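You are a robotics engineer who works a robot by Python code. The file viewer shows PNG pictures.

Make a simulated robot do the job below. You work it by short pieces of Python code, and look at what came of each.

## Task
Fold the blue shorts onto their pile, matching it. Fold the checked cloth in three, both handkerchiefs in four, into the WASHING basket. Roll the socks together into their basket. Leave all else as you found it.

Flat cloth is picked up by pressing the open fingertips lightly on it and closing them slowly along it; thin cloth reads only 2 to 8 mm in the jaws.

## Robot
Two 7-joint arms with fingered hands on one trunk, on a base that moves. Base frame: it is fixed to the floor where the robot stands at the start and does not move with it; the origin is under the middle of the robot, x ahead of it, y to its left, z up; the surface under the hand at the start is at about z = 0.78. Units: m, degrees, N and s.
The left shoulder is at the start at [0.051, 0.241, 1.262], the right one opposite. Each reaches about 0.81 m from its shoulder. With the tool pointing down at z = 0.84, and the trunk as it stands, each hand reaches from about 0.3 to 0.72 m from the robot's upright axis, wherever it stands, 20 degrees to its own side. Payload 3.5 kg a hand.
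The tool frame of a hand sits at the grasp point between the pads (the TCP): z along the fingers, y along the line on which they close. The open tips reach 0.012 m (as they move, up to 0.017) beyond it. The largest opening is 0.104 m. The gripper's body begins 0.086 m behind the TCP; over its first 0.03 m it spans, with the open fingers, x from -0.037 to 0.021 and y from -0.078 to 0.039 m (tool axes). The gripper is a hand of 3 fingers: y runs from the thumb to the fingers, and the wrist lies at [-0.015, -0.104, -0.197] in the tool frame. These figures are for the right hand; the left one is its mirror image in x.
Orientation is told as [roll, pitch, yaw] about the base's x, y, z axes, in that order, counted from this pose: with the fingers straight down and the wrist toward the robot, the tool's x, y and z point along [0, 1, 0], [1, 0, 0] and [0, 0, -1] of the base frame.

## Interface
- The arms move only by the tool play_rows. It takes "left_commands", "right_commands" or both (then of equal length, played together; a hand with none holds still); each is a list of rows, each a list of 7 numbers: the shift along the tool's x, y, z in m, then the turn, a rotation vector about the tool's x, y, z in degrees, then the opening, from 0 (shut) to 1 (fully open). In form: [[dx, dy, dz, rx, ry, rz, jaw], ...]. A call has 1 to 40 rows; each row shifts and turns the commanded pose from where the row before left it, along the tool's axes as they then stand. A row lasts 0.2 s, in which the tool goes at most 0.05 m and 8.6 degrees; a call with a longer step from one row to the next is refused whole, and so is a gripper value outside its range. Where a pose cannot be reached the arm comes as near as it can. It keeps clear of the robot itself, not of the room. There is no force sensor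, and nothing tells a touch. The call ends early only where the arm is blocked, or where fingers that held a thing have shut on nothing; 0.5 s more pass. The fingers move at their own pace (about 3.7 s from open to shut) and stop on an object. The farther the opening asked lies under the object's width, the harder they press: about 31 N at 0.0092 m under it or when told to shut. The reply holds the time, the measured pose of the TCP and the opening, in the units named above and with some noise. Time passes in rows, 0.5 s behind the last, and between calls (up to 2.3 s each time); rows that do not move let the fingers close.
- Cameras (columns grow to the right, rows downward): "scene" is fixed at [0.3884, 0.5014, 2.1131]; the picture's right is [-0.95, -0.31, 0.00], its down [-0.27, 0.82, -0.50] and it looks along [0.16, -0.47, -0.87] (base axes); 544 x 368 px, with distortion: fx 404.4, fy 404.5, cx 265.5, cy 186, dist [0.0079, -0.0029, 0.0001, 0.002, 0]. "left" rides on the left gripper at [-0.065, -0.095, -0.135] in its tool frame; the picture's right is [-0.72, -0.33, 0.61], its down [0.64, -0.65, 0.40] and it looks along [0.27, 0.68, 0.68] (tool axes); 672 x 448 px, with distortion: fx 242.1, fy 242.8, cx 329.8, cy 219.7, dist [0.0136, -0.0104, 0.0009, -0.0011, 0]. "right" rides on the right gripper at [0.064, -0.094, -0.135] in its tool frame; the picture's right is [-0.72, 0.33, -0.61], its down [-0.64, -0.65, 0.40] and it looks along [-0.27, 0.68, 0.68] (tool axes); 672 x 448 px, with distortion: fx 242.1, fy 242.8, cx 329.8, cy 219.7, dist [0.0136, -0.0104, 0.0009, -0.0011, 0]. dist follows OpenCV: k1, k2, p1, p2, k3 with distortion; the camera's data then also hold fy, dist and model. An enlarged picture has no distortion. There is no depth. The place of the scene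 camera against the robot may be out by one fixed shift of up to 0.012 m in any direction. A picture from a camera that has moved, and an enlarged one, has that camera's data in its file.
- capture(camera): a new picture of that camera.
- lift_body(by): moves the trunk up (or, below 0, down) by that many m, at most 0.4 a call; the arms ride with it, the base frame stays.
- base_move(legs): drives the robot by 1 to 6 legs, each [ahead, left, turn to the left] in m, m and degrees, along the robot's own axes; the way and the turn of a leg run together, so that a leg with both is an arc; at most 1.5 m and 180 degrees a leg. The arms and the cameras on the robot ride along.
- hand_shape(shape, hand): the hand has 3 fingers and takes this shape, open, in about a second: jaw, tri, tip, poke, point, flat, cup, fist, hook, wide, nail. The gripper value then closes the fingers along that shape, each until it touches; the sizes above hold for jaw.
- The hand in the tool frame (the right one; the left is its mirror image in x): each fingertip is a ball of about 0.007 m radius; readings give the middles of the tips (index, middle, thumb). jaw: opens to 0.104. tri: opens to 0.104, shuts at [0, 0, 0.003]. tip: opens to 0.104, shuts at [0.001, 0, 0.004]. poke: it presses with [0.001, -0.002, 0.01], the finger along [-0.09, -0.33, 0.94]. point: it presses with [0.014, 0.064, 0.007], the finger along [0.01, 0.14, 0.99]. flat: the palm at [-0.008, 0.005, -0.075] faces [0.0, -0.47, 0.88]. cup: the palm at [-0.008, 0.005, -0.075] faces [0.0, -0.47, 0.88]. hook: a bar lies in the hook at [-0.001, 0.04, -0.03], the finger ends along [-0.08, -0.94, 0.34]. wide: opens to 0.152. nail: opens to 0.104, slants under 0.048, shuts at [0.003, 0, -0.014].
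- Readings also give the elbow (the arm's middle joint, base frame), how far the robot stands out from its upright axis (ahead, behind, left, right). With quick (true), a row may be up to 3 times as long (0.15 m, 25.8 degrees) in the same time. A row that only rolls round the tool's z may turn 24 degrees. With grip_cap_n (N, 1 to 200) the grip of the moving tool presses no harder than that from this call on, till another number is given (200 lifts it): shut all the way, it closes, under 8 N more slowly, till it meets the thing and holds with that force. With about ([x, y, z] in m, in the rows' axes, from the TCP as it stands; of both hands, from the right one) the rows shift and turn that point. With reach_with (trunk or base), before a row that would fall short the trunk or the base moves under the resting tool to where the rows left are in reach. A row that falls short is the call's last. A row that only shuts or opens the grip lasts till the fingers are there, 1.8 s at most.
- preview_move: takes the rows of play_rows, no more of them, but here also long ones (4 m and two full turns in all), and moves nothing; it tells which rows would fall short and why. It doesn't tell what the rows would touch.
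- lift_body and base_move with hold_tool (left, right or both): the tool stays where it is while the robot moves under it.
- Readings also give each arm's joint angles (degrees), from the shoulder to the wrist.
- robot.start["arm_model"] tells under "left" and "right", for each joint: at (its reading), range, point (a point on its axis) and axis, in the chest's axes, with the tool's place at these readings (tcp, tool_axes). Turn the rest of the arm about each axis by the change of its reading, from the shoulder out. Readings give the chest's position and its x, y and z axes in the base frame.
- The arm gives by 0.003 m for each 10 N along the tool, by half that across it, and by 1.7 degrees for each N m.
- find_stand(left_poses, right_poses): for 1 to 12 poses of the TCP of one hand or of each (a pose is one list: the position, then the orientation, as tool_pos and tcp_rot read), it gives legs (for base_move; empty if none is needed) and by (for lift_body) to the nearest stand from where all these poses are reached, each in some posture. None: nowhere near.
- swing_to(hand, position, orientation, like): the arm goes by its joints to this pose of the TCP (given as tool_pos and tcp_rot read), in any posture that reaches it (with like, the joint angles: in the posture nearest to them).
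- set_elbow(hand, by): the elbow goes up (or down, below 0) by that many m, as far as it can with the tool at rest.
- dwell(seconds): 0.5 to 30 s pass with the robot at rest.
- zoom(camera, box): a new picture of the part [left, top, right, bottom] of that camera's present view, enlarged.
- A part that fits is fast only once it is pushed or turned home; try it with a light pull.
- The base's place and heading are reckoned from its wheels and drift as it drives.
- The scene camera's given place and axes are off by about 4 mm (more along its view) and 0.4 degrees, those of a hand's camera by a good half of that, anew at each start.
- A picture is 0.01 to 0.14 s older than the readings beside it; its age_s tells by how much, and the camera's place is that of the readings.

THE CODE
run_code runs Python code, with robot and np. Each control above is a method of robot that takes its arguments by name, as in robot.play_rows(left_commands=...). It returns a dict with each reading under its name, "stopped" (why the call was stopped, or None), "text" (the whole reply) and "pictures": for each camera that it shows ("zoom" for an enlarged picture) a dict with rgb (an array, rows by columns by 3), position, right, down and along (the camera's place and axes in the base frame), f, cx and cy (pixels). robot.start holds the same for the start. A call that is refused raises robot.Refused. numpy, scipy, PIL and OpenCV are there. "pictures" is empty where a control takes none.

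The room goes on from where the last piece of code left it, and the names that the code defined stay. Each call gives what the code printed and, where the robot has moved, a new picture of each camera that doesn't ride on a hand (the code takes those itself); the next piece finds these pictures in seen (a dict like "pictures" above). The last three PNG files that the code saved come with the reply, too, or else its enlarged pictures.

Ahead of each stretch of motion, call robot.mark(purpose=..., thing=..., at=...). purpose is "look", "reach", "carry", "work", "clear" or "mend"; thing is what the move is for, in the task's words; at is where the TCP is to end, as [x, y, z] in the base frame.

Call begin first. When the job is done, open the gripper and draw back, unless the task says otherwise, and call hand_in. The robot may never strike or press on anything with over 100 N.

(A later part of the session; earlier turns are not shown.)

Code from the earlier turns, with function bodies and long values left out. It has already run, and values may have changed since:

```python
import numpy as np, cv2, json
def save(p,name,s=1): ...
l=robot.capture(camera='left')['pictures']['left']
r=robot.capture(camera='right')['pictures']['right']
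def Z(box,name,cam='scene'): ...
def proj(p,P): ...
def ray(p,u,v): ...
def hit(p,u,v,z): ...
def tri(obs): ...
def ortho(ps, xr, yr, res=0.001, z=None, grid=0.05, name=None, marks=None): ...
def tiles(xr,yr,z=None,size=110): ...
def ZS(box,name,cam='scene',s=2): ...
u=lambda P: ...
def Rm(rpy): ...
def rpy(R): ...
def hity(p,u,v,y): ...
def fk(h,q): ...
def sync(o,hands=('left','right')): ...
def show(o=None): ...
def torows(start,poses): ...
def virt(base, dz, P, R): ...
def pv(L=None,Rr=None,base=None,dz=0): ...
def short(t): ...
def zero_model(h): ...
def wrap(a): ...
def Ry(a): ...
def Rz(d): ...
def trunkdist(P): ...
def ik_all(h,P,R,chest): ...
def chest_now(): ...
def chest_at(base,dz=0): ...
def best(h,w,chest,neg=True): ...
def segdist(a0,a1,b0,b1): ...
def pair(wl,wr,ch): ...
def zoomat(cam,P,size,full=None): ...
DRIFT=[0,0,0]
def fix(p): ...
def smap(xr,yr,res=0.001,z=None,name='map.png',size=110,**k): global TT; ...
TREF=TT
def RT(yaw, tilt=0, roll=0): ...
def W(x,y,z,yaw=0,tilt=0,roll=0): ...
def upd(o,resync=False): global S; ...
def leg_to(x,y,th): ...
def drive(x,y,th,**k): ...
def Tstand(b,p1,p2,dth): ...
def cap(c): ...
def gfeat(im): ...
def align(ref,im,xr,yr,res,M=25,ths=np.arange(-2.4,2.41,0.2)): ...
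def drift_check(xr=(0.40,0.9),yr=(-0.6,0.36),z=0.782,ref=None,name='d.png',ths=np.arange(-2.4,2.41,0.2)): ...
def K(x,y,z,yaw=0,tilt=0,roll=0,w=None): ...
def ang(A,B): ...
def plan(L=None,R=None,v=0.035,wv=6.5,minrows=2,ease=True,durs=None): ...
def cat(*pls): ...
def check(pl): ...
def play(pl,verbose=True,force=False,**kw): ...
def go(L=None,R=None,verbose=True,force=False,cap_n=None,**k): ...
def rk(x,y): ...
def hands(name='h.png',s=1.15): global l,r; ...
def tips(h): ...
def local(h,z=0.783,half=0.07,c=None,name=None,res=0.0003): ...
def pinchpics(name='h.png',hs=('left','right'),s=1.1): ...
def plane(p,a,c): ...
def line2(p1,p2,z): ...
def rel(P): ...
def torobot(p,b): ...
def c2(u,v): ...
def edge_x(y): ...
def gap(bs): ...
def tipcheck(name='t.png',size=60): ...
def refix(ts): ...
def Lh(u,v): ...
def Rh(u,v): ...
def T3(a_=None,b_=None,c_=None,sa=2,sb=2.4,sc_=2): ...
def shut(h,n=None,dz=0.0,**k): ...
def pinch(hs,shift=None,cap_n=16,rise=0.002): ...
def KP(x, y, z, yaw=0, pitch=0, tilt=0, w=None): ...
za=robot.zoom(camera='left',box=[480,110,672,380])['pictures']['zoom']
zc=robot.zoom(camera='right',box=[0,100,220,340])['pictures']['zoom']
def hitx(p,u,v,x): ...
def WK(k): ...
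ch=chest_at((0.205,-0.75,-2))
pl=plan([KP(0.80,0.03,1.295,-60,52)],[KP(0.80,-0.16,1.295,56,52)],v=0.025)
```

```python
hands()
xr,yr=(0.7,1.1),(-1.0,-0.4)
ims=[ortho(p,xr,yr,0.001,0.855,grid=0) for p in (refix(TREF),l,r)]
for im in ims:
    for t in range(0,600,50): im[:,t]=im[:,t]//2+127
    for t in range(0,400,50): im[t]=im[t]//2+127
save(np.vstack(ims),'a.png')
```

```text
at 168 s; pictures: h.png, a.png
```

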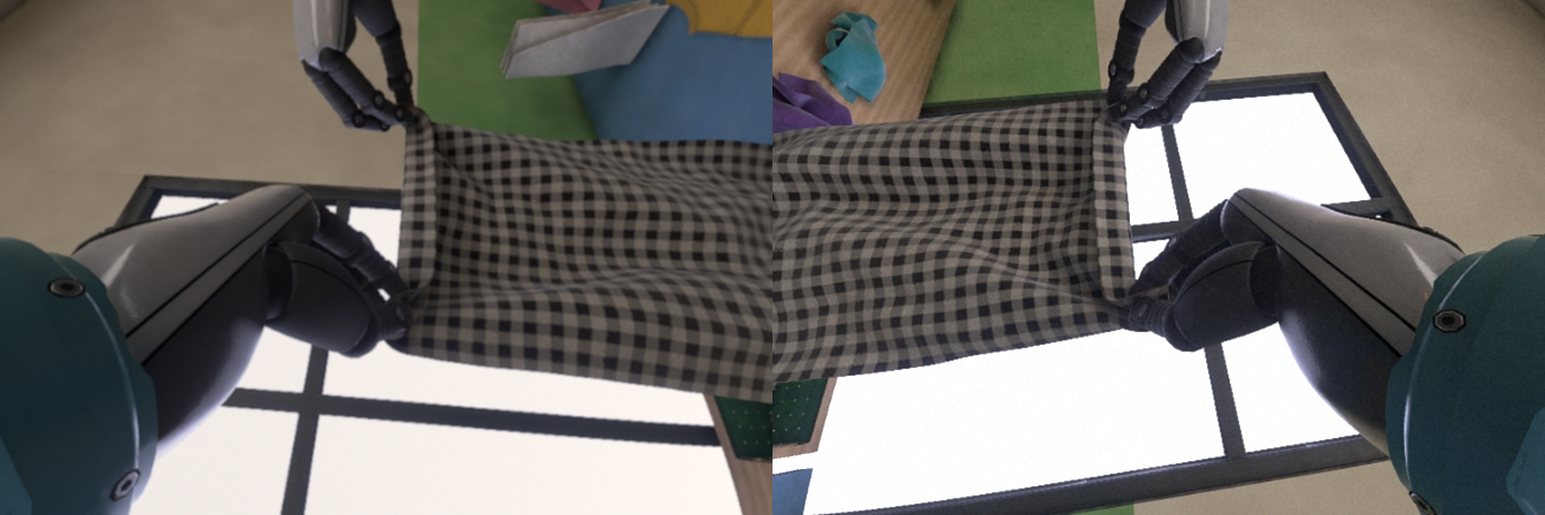

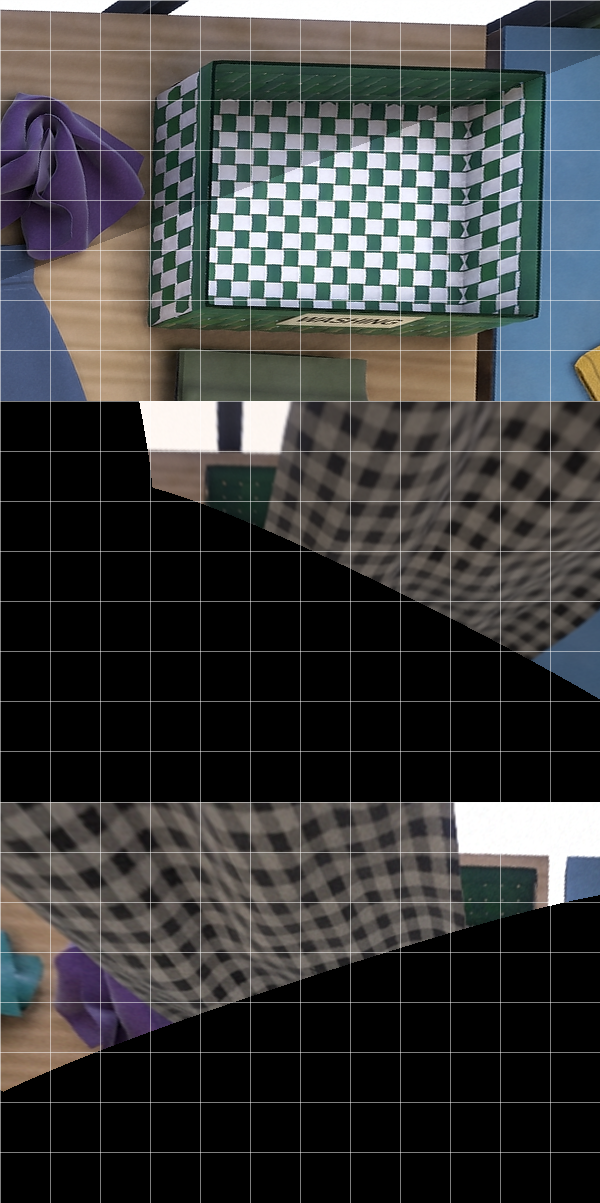

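```python
DRIFT[:]=[-0.009,0.007,0.7]
robot.mark(purpose='work',thing='checked cloth: fold in three in the WASHING basket',at=[0.84,-0.682,1.055])
def two(x,z,pit,yl=-58,yr=56,yc=-0.777,d=0.19,rot=-1.2,w=None,tilt=0):
    dx=-np.sin(np.radians(rot))*d/2
    return KP(x+dx,yc+d/2,z,yl,pit,tilt,w),KP(x-dx,yc-d/2,z,yr,pit,tilt,w)
def plan2(ks,**k): return plan([a for a,b in ks],[b for a,b in ks],**k)
pl=plan2([two(0.93,1.29,58),two(0.99,1.25,62),two(0.992,1.19,58),two(0.95,1.158,52),two(0.89,1.105,42),two(0.84,1.058,35)],v=[0.025,0.018,0.014,0.016,0.018,0.018])
print(check(pl)); o=play(pl)
hands()
zb=fix(zoomat('scene',(0.9,-0.77,0.85),110)); save(zb,'b.png',2)
```

```text
(27, 'every row is in reach')
t 174.2 base [0.1977, -0.6678, -1.7] chest [0.2685, -0.6752, 1.1234]
left [0.8416, -0.6832, 1.0581] [30.7, -17.6, -62.9] w 0.0041 err [-0.4 -1.2  0.1] q [102.8, 25.6, -77.2, 95.4, 52.1, -54.3, 12.0] el [0.582, -0.338, 1.131]
right [0.8378, -0.8735, 1.0579] [-30.1, -18.6, 61.1] w 0.0029 err [-0.2 -1.5 -0.1] q [71.4, 35.3, -28.8, 100.3, 60.6, -70.7, -27.8] el [0.509, -1.085, 1.013]
at 175 s; pictures: scene, h.png, b.png
```

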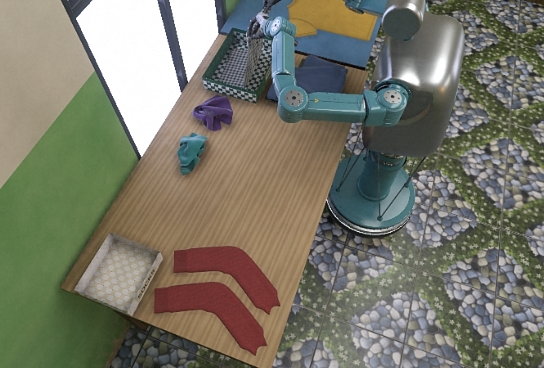

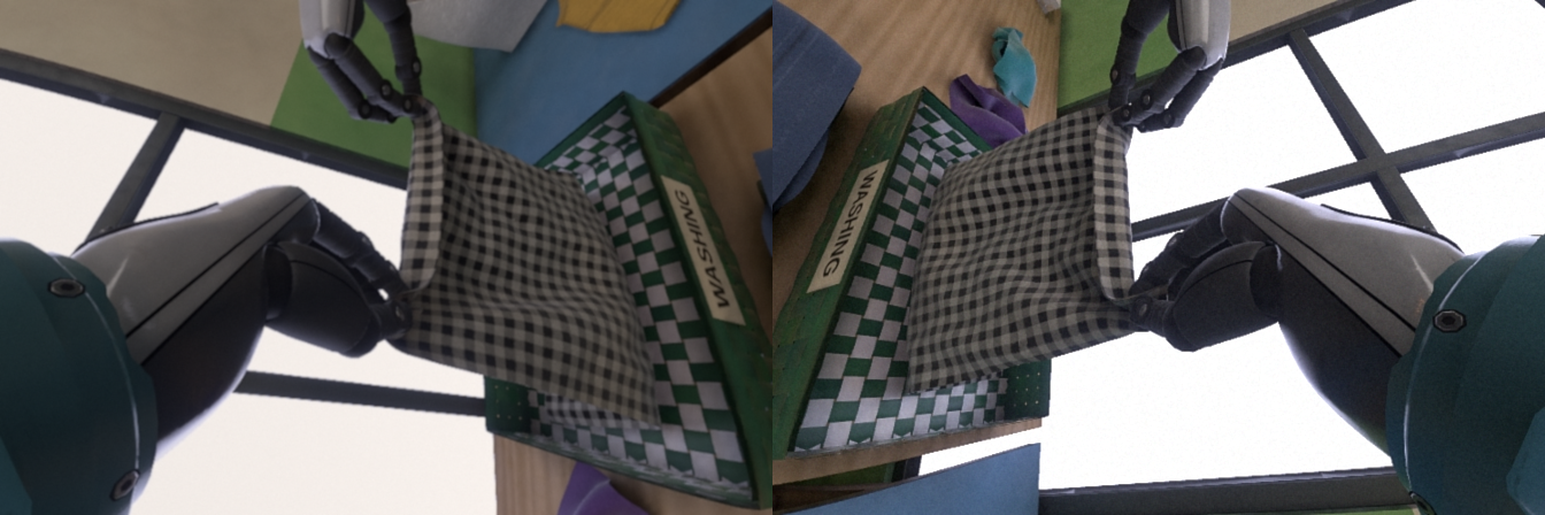

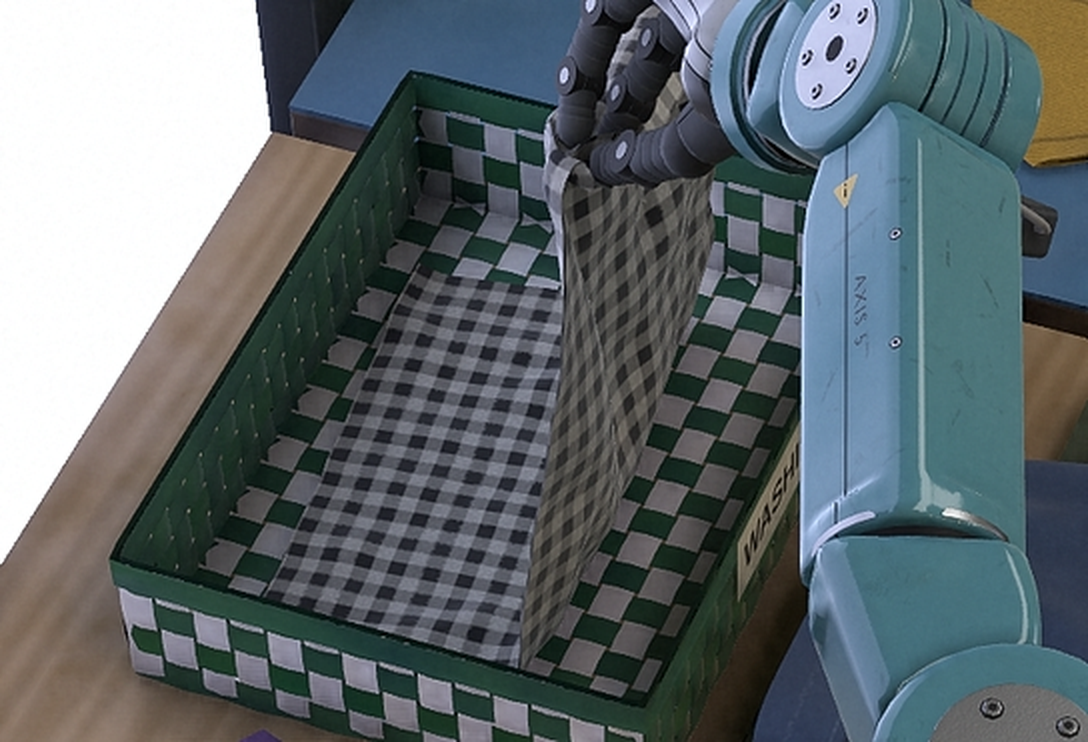

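```python
ortho([zb],(0.78,1.05),(-0.96,-0.6),0.0004,0.787,name='a.png',grid=0.025);
ortho([l],(0.78,1.05),(-0.96,-0.58),0.0005,0.787,name='b.png',grid=0.025);
ortho([r],(0.78,1.05),(-0.96,-0.58),0.0005,0.787,name='c.png',grid=0.025);
```

```text
at 175 s; pictures: a.png, b.png, c.png
```

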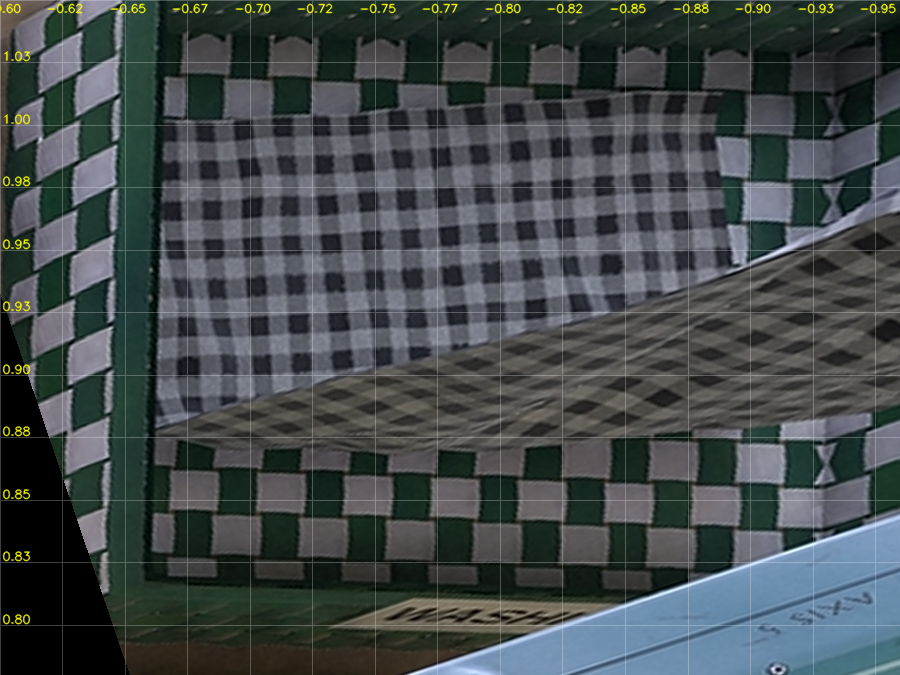

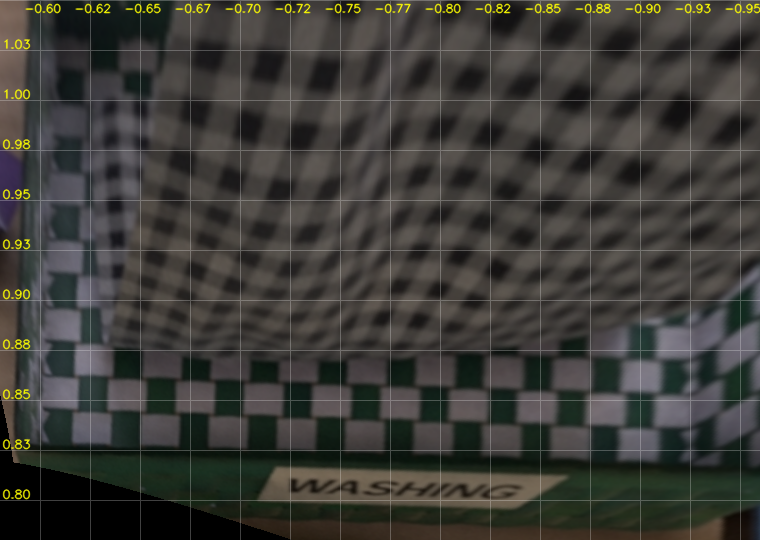

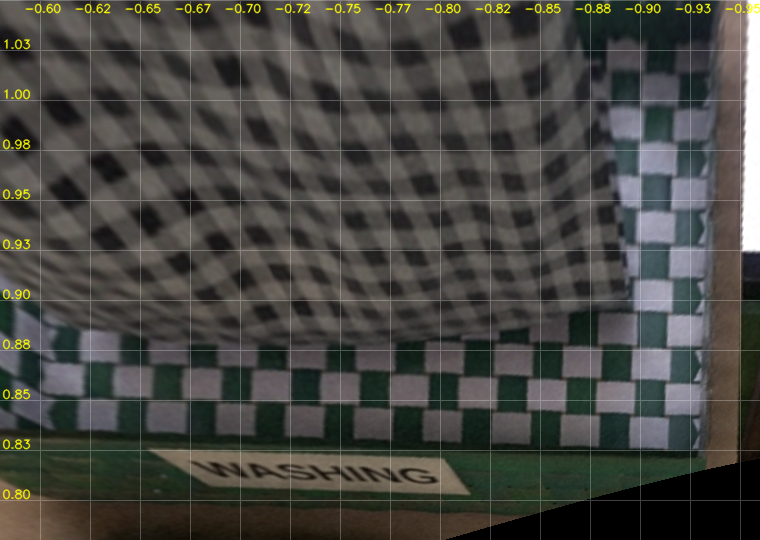

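```python
pl=plan2([two(0.866,1.043,36,rot=2),two(0.935,0.993,40,rot=3,yc=-0.775),two(1.018,0.927,45,rot=3,yc=-0.772)],v=[0.014,0.018,0.016])
print(check(pl)); o=play(pl)
hands()
zb=fix(zoomat('scene',(0.92,-0.77,0.83),100)); save(zb,'b.png',2)
```

```text
(16, 'every row is in reach')
t 178.6 base [0.1977, -0.6678, -1.7] chest [0.2685, -0.6751, 1.1234]
left [1.0122, -0.6781, 0.9269] [40.1, -21.8, -66.4] w 0.0038 err [-0.8 -1.1 -0.1] q [90.8, 2.0, -81.0, 31.8, 84.0, -15.4, -47.1] el [0.592, -0.462, 1.067]
right [1.0228, -0.8683, 0.9262] [-39.9, -23.3, 64.8] w 0.0029 err [-0.2 -1.3 -0.8] q [81.8, 8.6, -25.6, 26.1, 79.1, -37.5, -95.0] el [0.571, -0.957, 1.042]
at 179 s; pictures: scene, h.png, b.png
```

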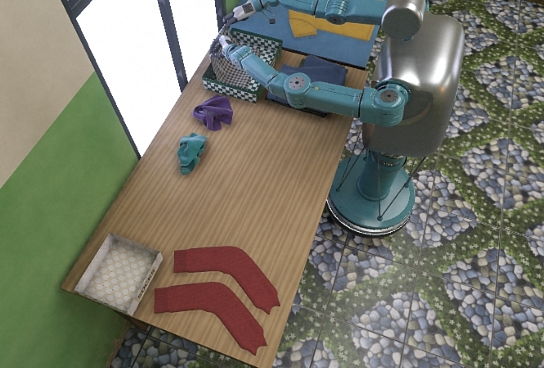

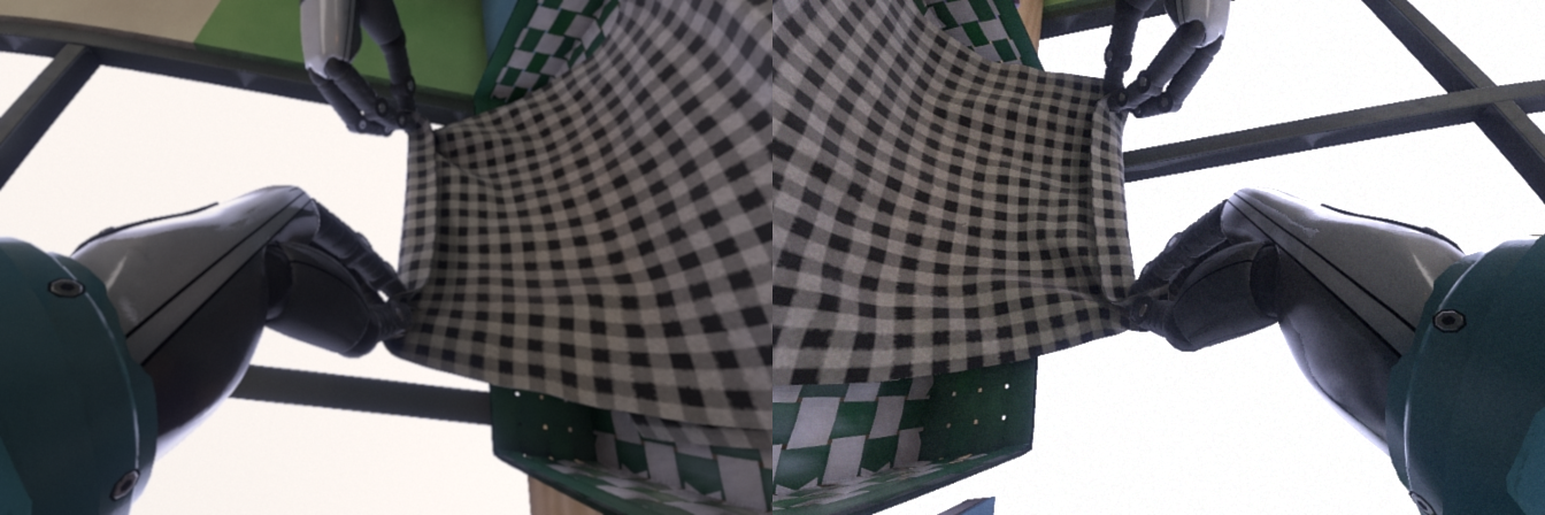

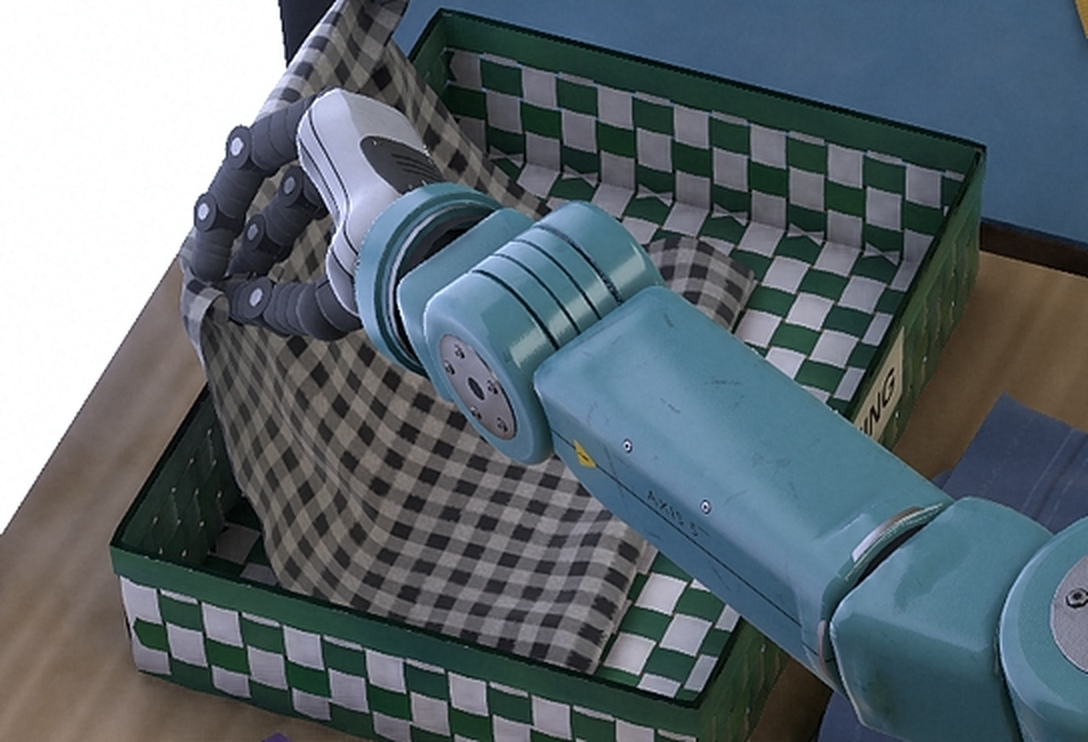

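```python
print(hit(zb,597/2,672/2,0.795),hit(zb,753/2,275/2,0.795))
pl=plan2([two(1.002,0.906,42,rot=3,yc=-0.772),two(0.945,0.87,28,rot=3,yc=-0.772,tilt=-4),two(0.90,0.84,14,rot=3,yc=-0.772,tilt=-8)],v=[0.012,0.014,0.014])
print(check(pl)); o=play(pl)
hands()
zb=fix(zoomat('scene',(0.92,-0.77,0.83),100)); save(zb,'b.png',2)
```

```text
[ 0.8597 -0.6563  0.795 ] [ 0.8745 -0.8903  0.795 ]
(13, 'every row is in reach')
t 181.9 base [0.1977, -0.6678, -1.7] chest [0.2688, -0.675, 1.1225]
left [0.8945, -0.678, 0.8397] [11.7, 0.6, -57.3] w 0.0038 err [-0.5 -1.  -0.3] q [92.3, 6.1, -88.1, 46.5, 82.3, -46.1, -18.9] el [0.594, -0.44, 1.069]
right [0.9047, -0.8683, 0.8396] [-11.4, -0.1, 55.2] w 0.0029 err [-0.3 -1.3 -0.4] q [74.9, 16.8, -39.5, 49.9, 60.0, -65.8, -46.2] el [0.552, -0.993, 1.005]
at 182 s; pictures: scene, h.png, b.png
```

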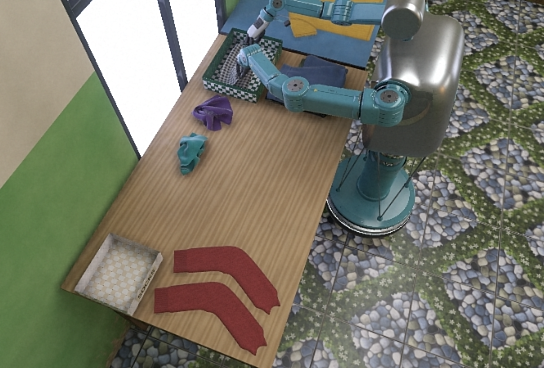

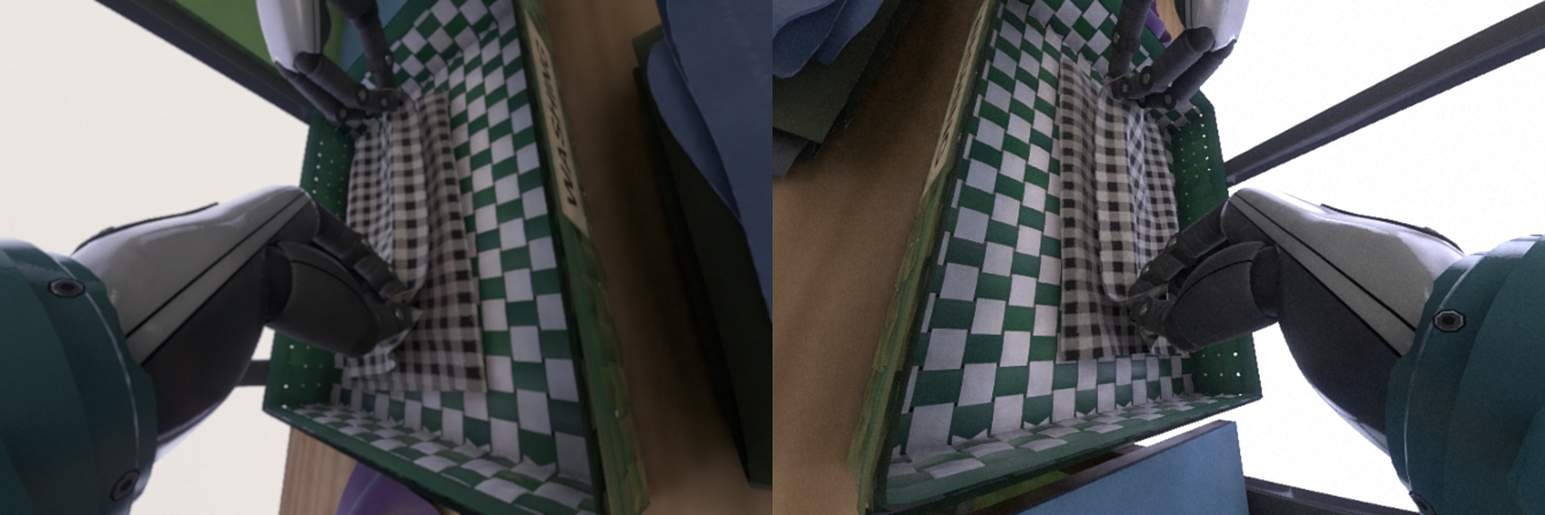

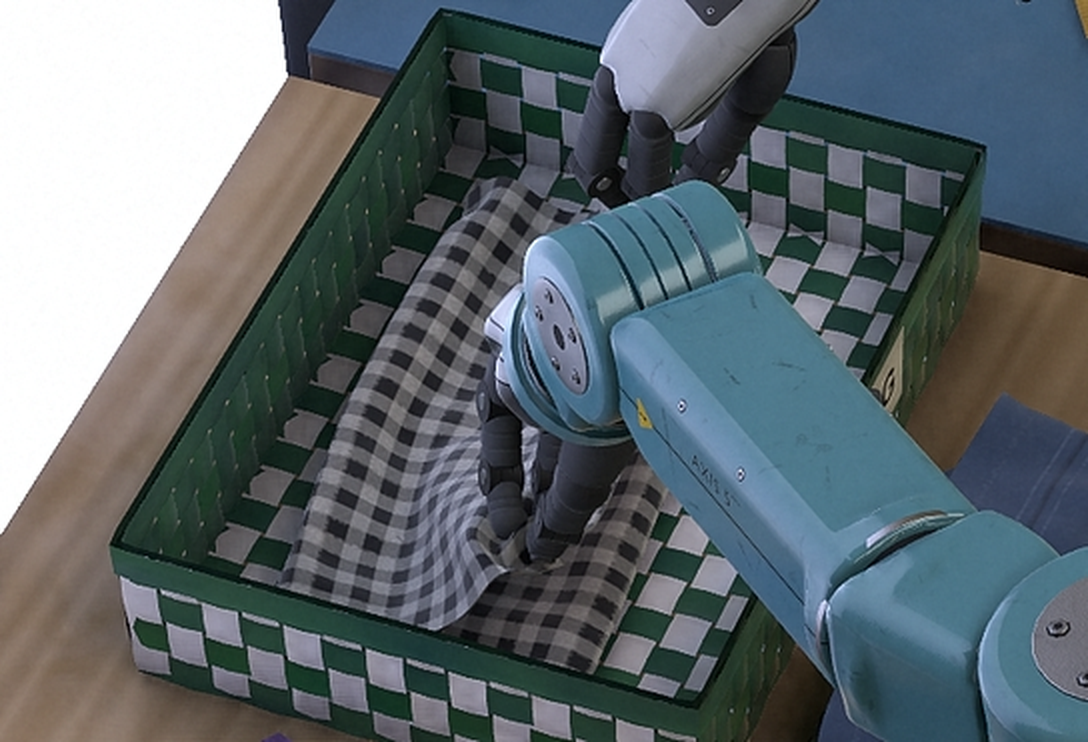

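```python
pl=plan2([two(0.882,0.809,8,rot=3,yc=-0.771,tilt=-8)],v=0.01)
print(check(pl)); o=play(pl,verbose=False)
robot.mark(purpose='clear',thing='checked cloth',at=[0.84,-0.66,0.95])
pl=plan2([two(0.88,0.812,8,rot=3,yc=-0.771,d=0.198,tilt=-8,w=0.028),two(0.872,0.85,8,rot=3,yc=-0.771,d=0.21,tilt=-6,w=0.036),two(0.82,0.95,12,-30,30,rot=0,yc=-0.74,d=0.27,w=0.04)],v=[0.015,0.018,0.03])
print(check(pl)); o=play(pl)
hands()
zb=fix(zoomat('scene',(0.92,-0.77,0.83),100)); save(zb,'b.png',2)
```

```text
(6, 'every row is in reach')
(14, 'every row is in reach')
t 187.7 base [0.1977, -0.6679, -1.7] chest [0.2687, -0.6752, 1.1232]
left [0.8199, -0.606, 0.9499] [5.8, -10.4, -30.4] w 0.0397 err [-0.1 -1.  -0.1] q [103.1, 34.7, -90.6, 100.2, 54.2, -57.3, 46.5] el [0.563, -0.295, 1.125]
right [0.8196, -0.8761, 0.9495] [-6.1, -10.4, 30.7] w 0.0394 err [-0.4 -1.1 -0.5] q [64.5, 33.4, -33.3, 100.0, 48.1, -77.8, 5.1] el [0.499, -1.075, 0.98]
at 188 s; pictures: scene, h.png, b.png
```

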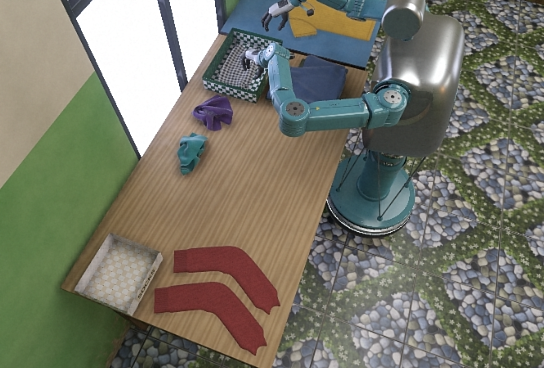

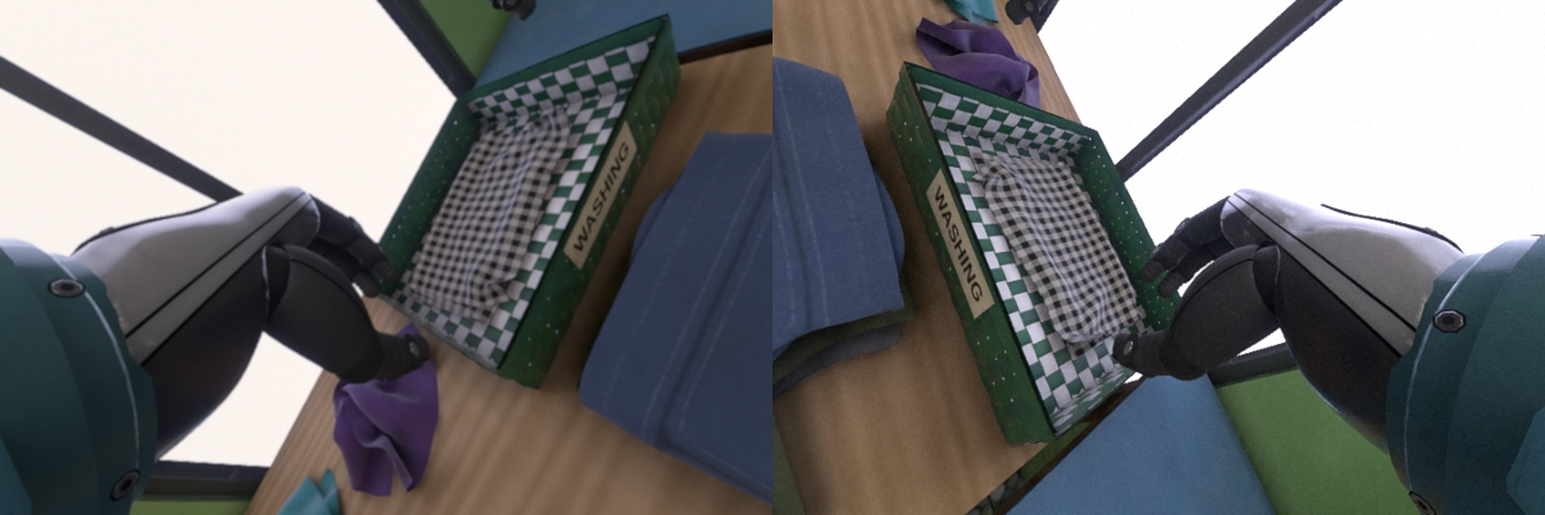

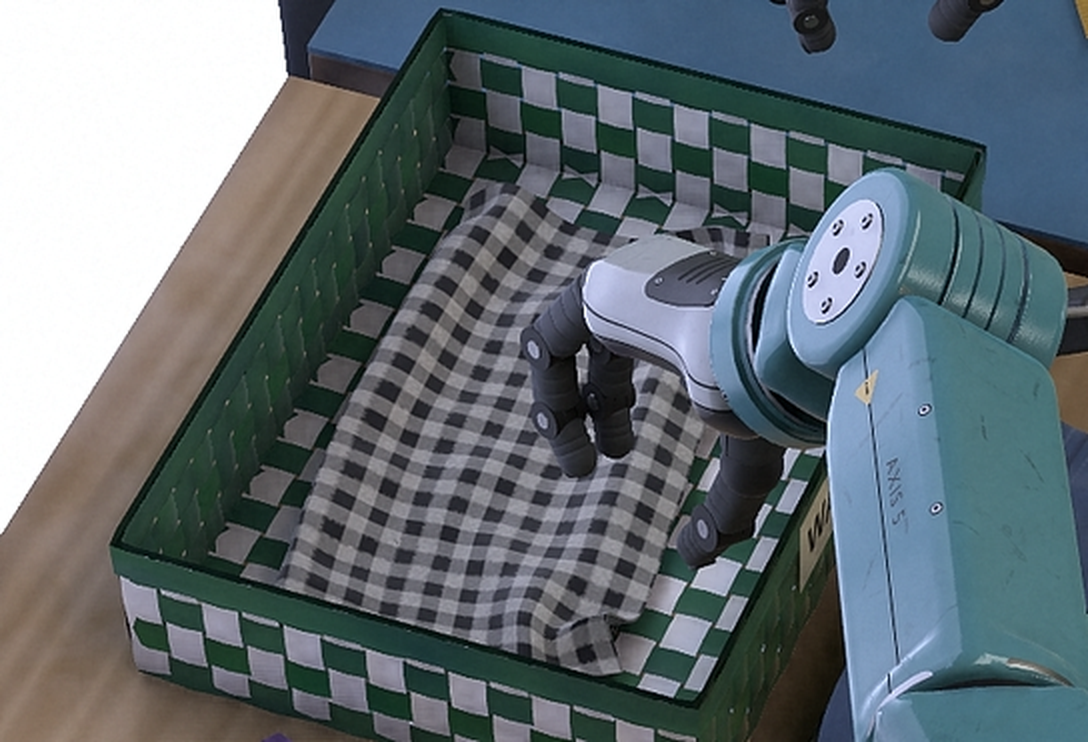

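```python
za=robot.zoom(camera='left',box=[330,80,530,300])['pictures']['zoom']
zc=robot.zoom(camera='right',box=[150,110,360,320])['pictures']['zoom']
save(np.hstack([za['rgb'],zc['rgb']]),'a.png',1.15)
ortho([zc],(0.80,1.05),(-0.94,-0.58),0.0004,0.797,name='b.png',grid=0.025);
za=robot.zoom(camera='left',box=[240,270,440,448])['pictures']['zoom']; save(za,'c.png',1.8)
```

```text
at 188 s; pictures: a.png, b.png, c.png
```

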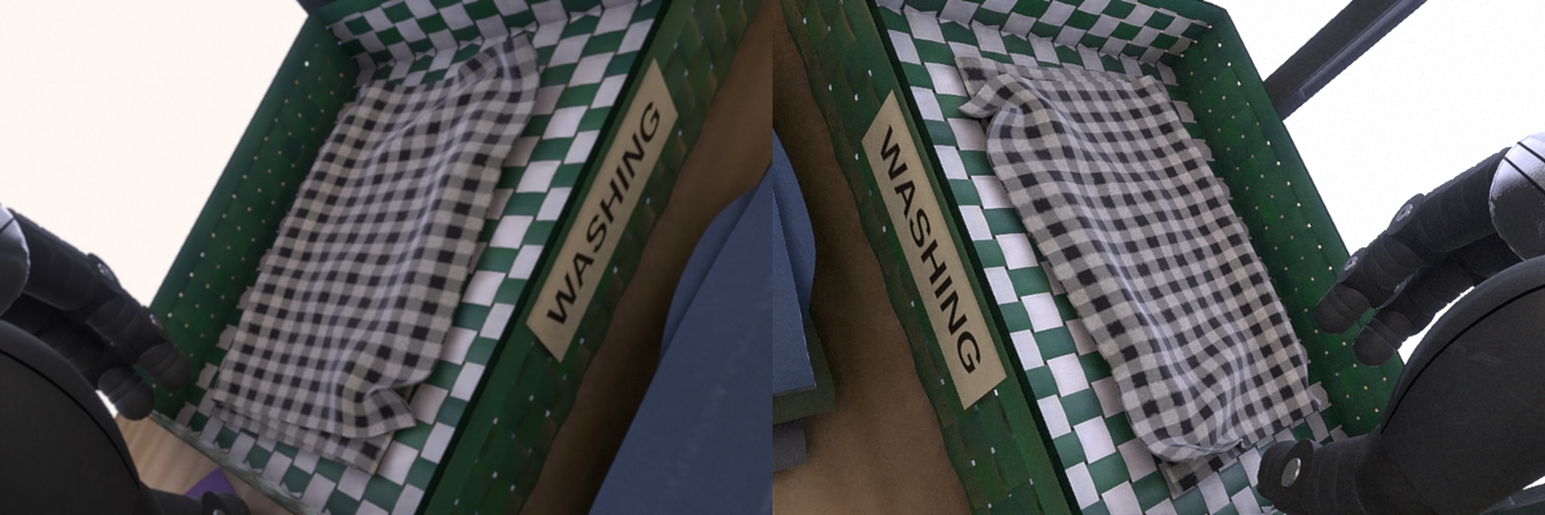

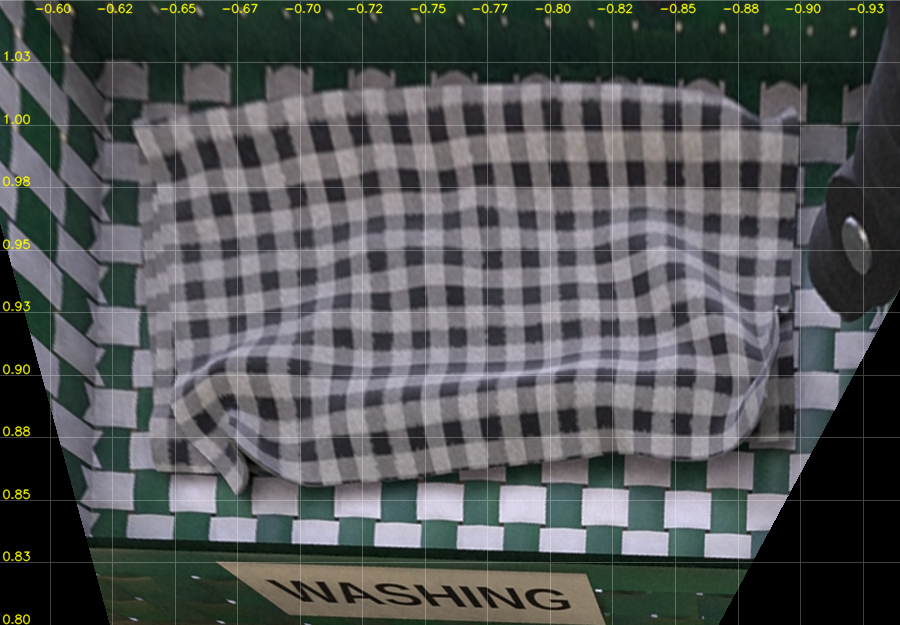

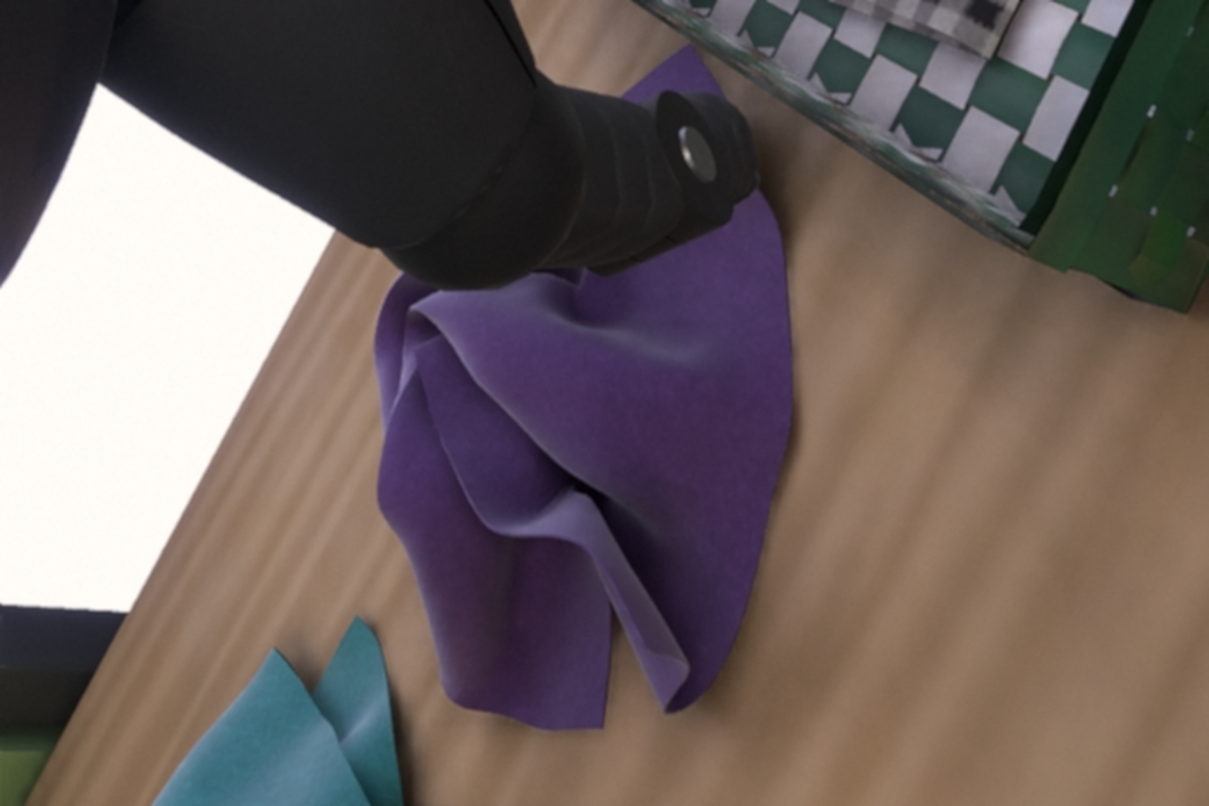

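```python
robot.mark(purpose='reach',thing='teal handkerchief',at=[0.93,-0.36,0.81])
o=drive(0.215,-0.36,-1.5)
tipcheck()
hands()
```

```text
t 190.0 base [0.2108, -0.3641, -1.3] chest [0.2855, -0.3645, 1.1232]
left [0.8363, -0.2921, 0.9497] [5.8, -10.3, -30.1] w 0.0397 err [0. 0. 0.] q [103.1, 34.7, -90.6, 100.1, 54.4, -57.3, 46.3] el [0.578, 0.017, 1.125]
right [0.8379, -0.5626, 0.9495] [-6.0, -10.4, 30.7] w 0.0394 err [0. 0. 0.] q [64.4, 33.4, -33.3, 100.1, 47.8, -77.9, 5.5] el [0.518, -0.764, 0.9799]
at 190 s; pictures: scene, t.png, h.png
```

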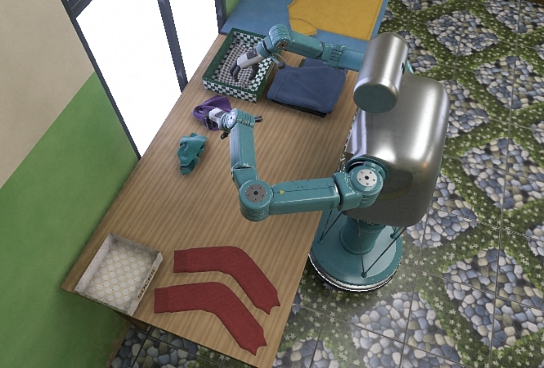

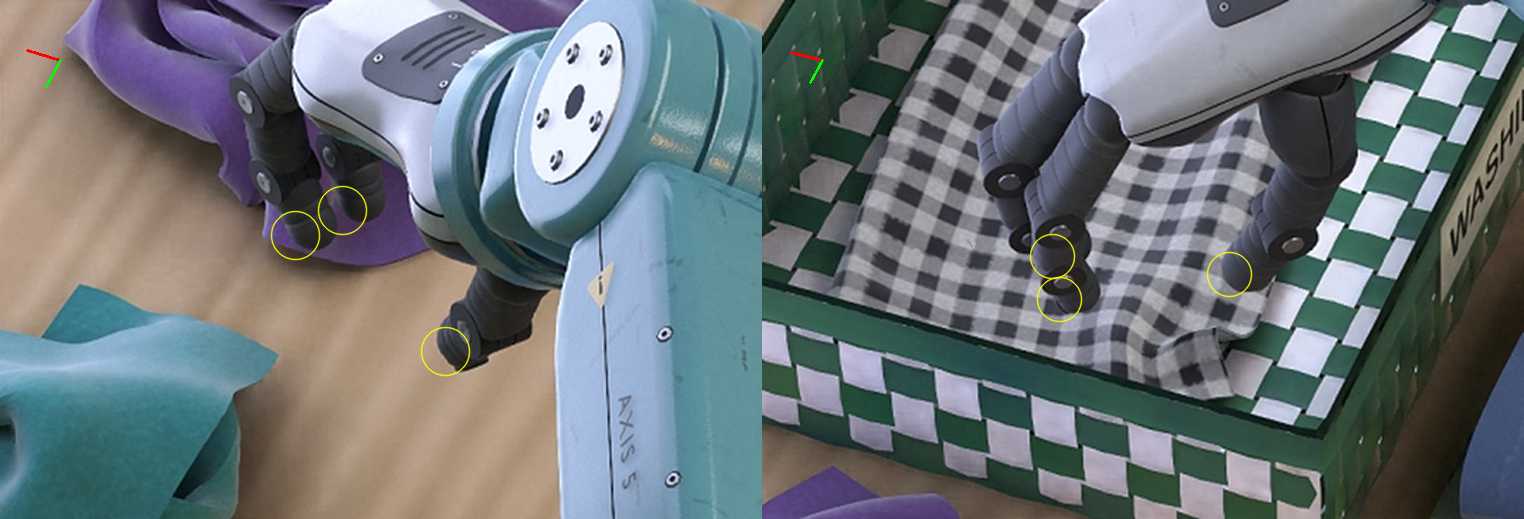

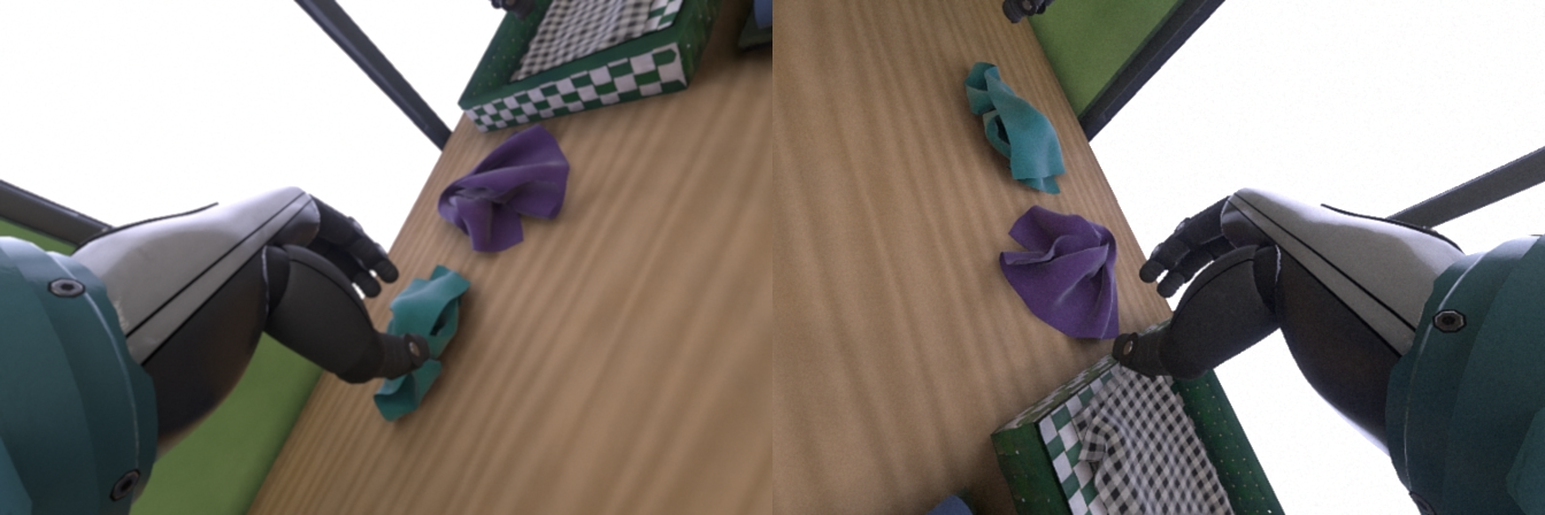

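```python
DRIFT[:]=[-0.006,0.0105,0.7]
za=robot.zoom(camera='left',box=[290,220,440,375])['pictures']['zoom']; save(za,'a.png',2)
zc=robot.zoom(camera='right',box=[140,45,280,178])['pictures']['zoom']; save(zc,'c.png',2)
zb=fix(zoomat('scene',(0.965,-0.26,0.8),72)); save(zb,'b.png',2.4)
```

```text
at 190 s; pictures: a.png, c.png, b.png
```

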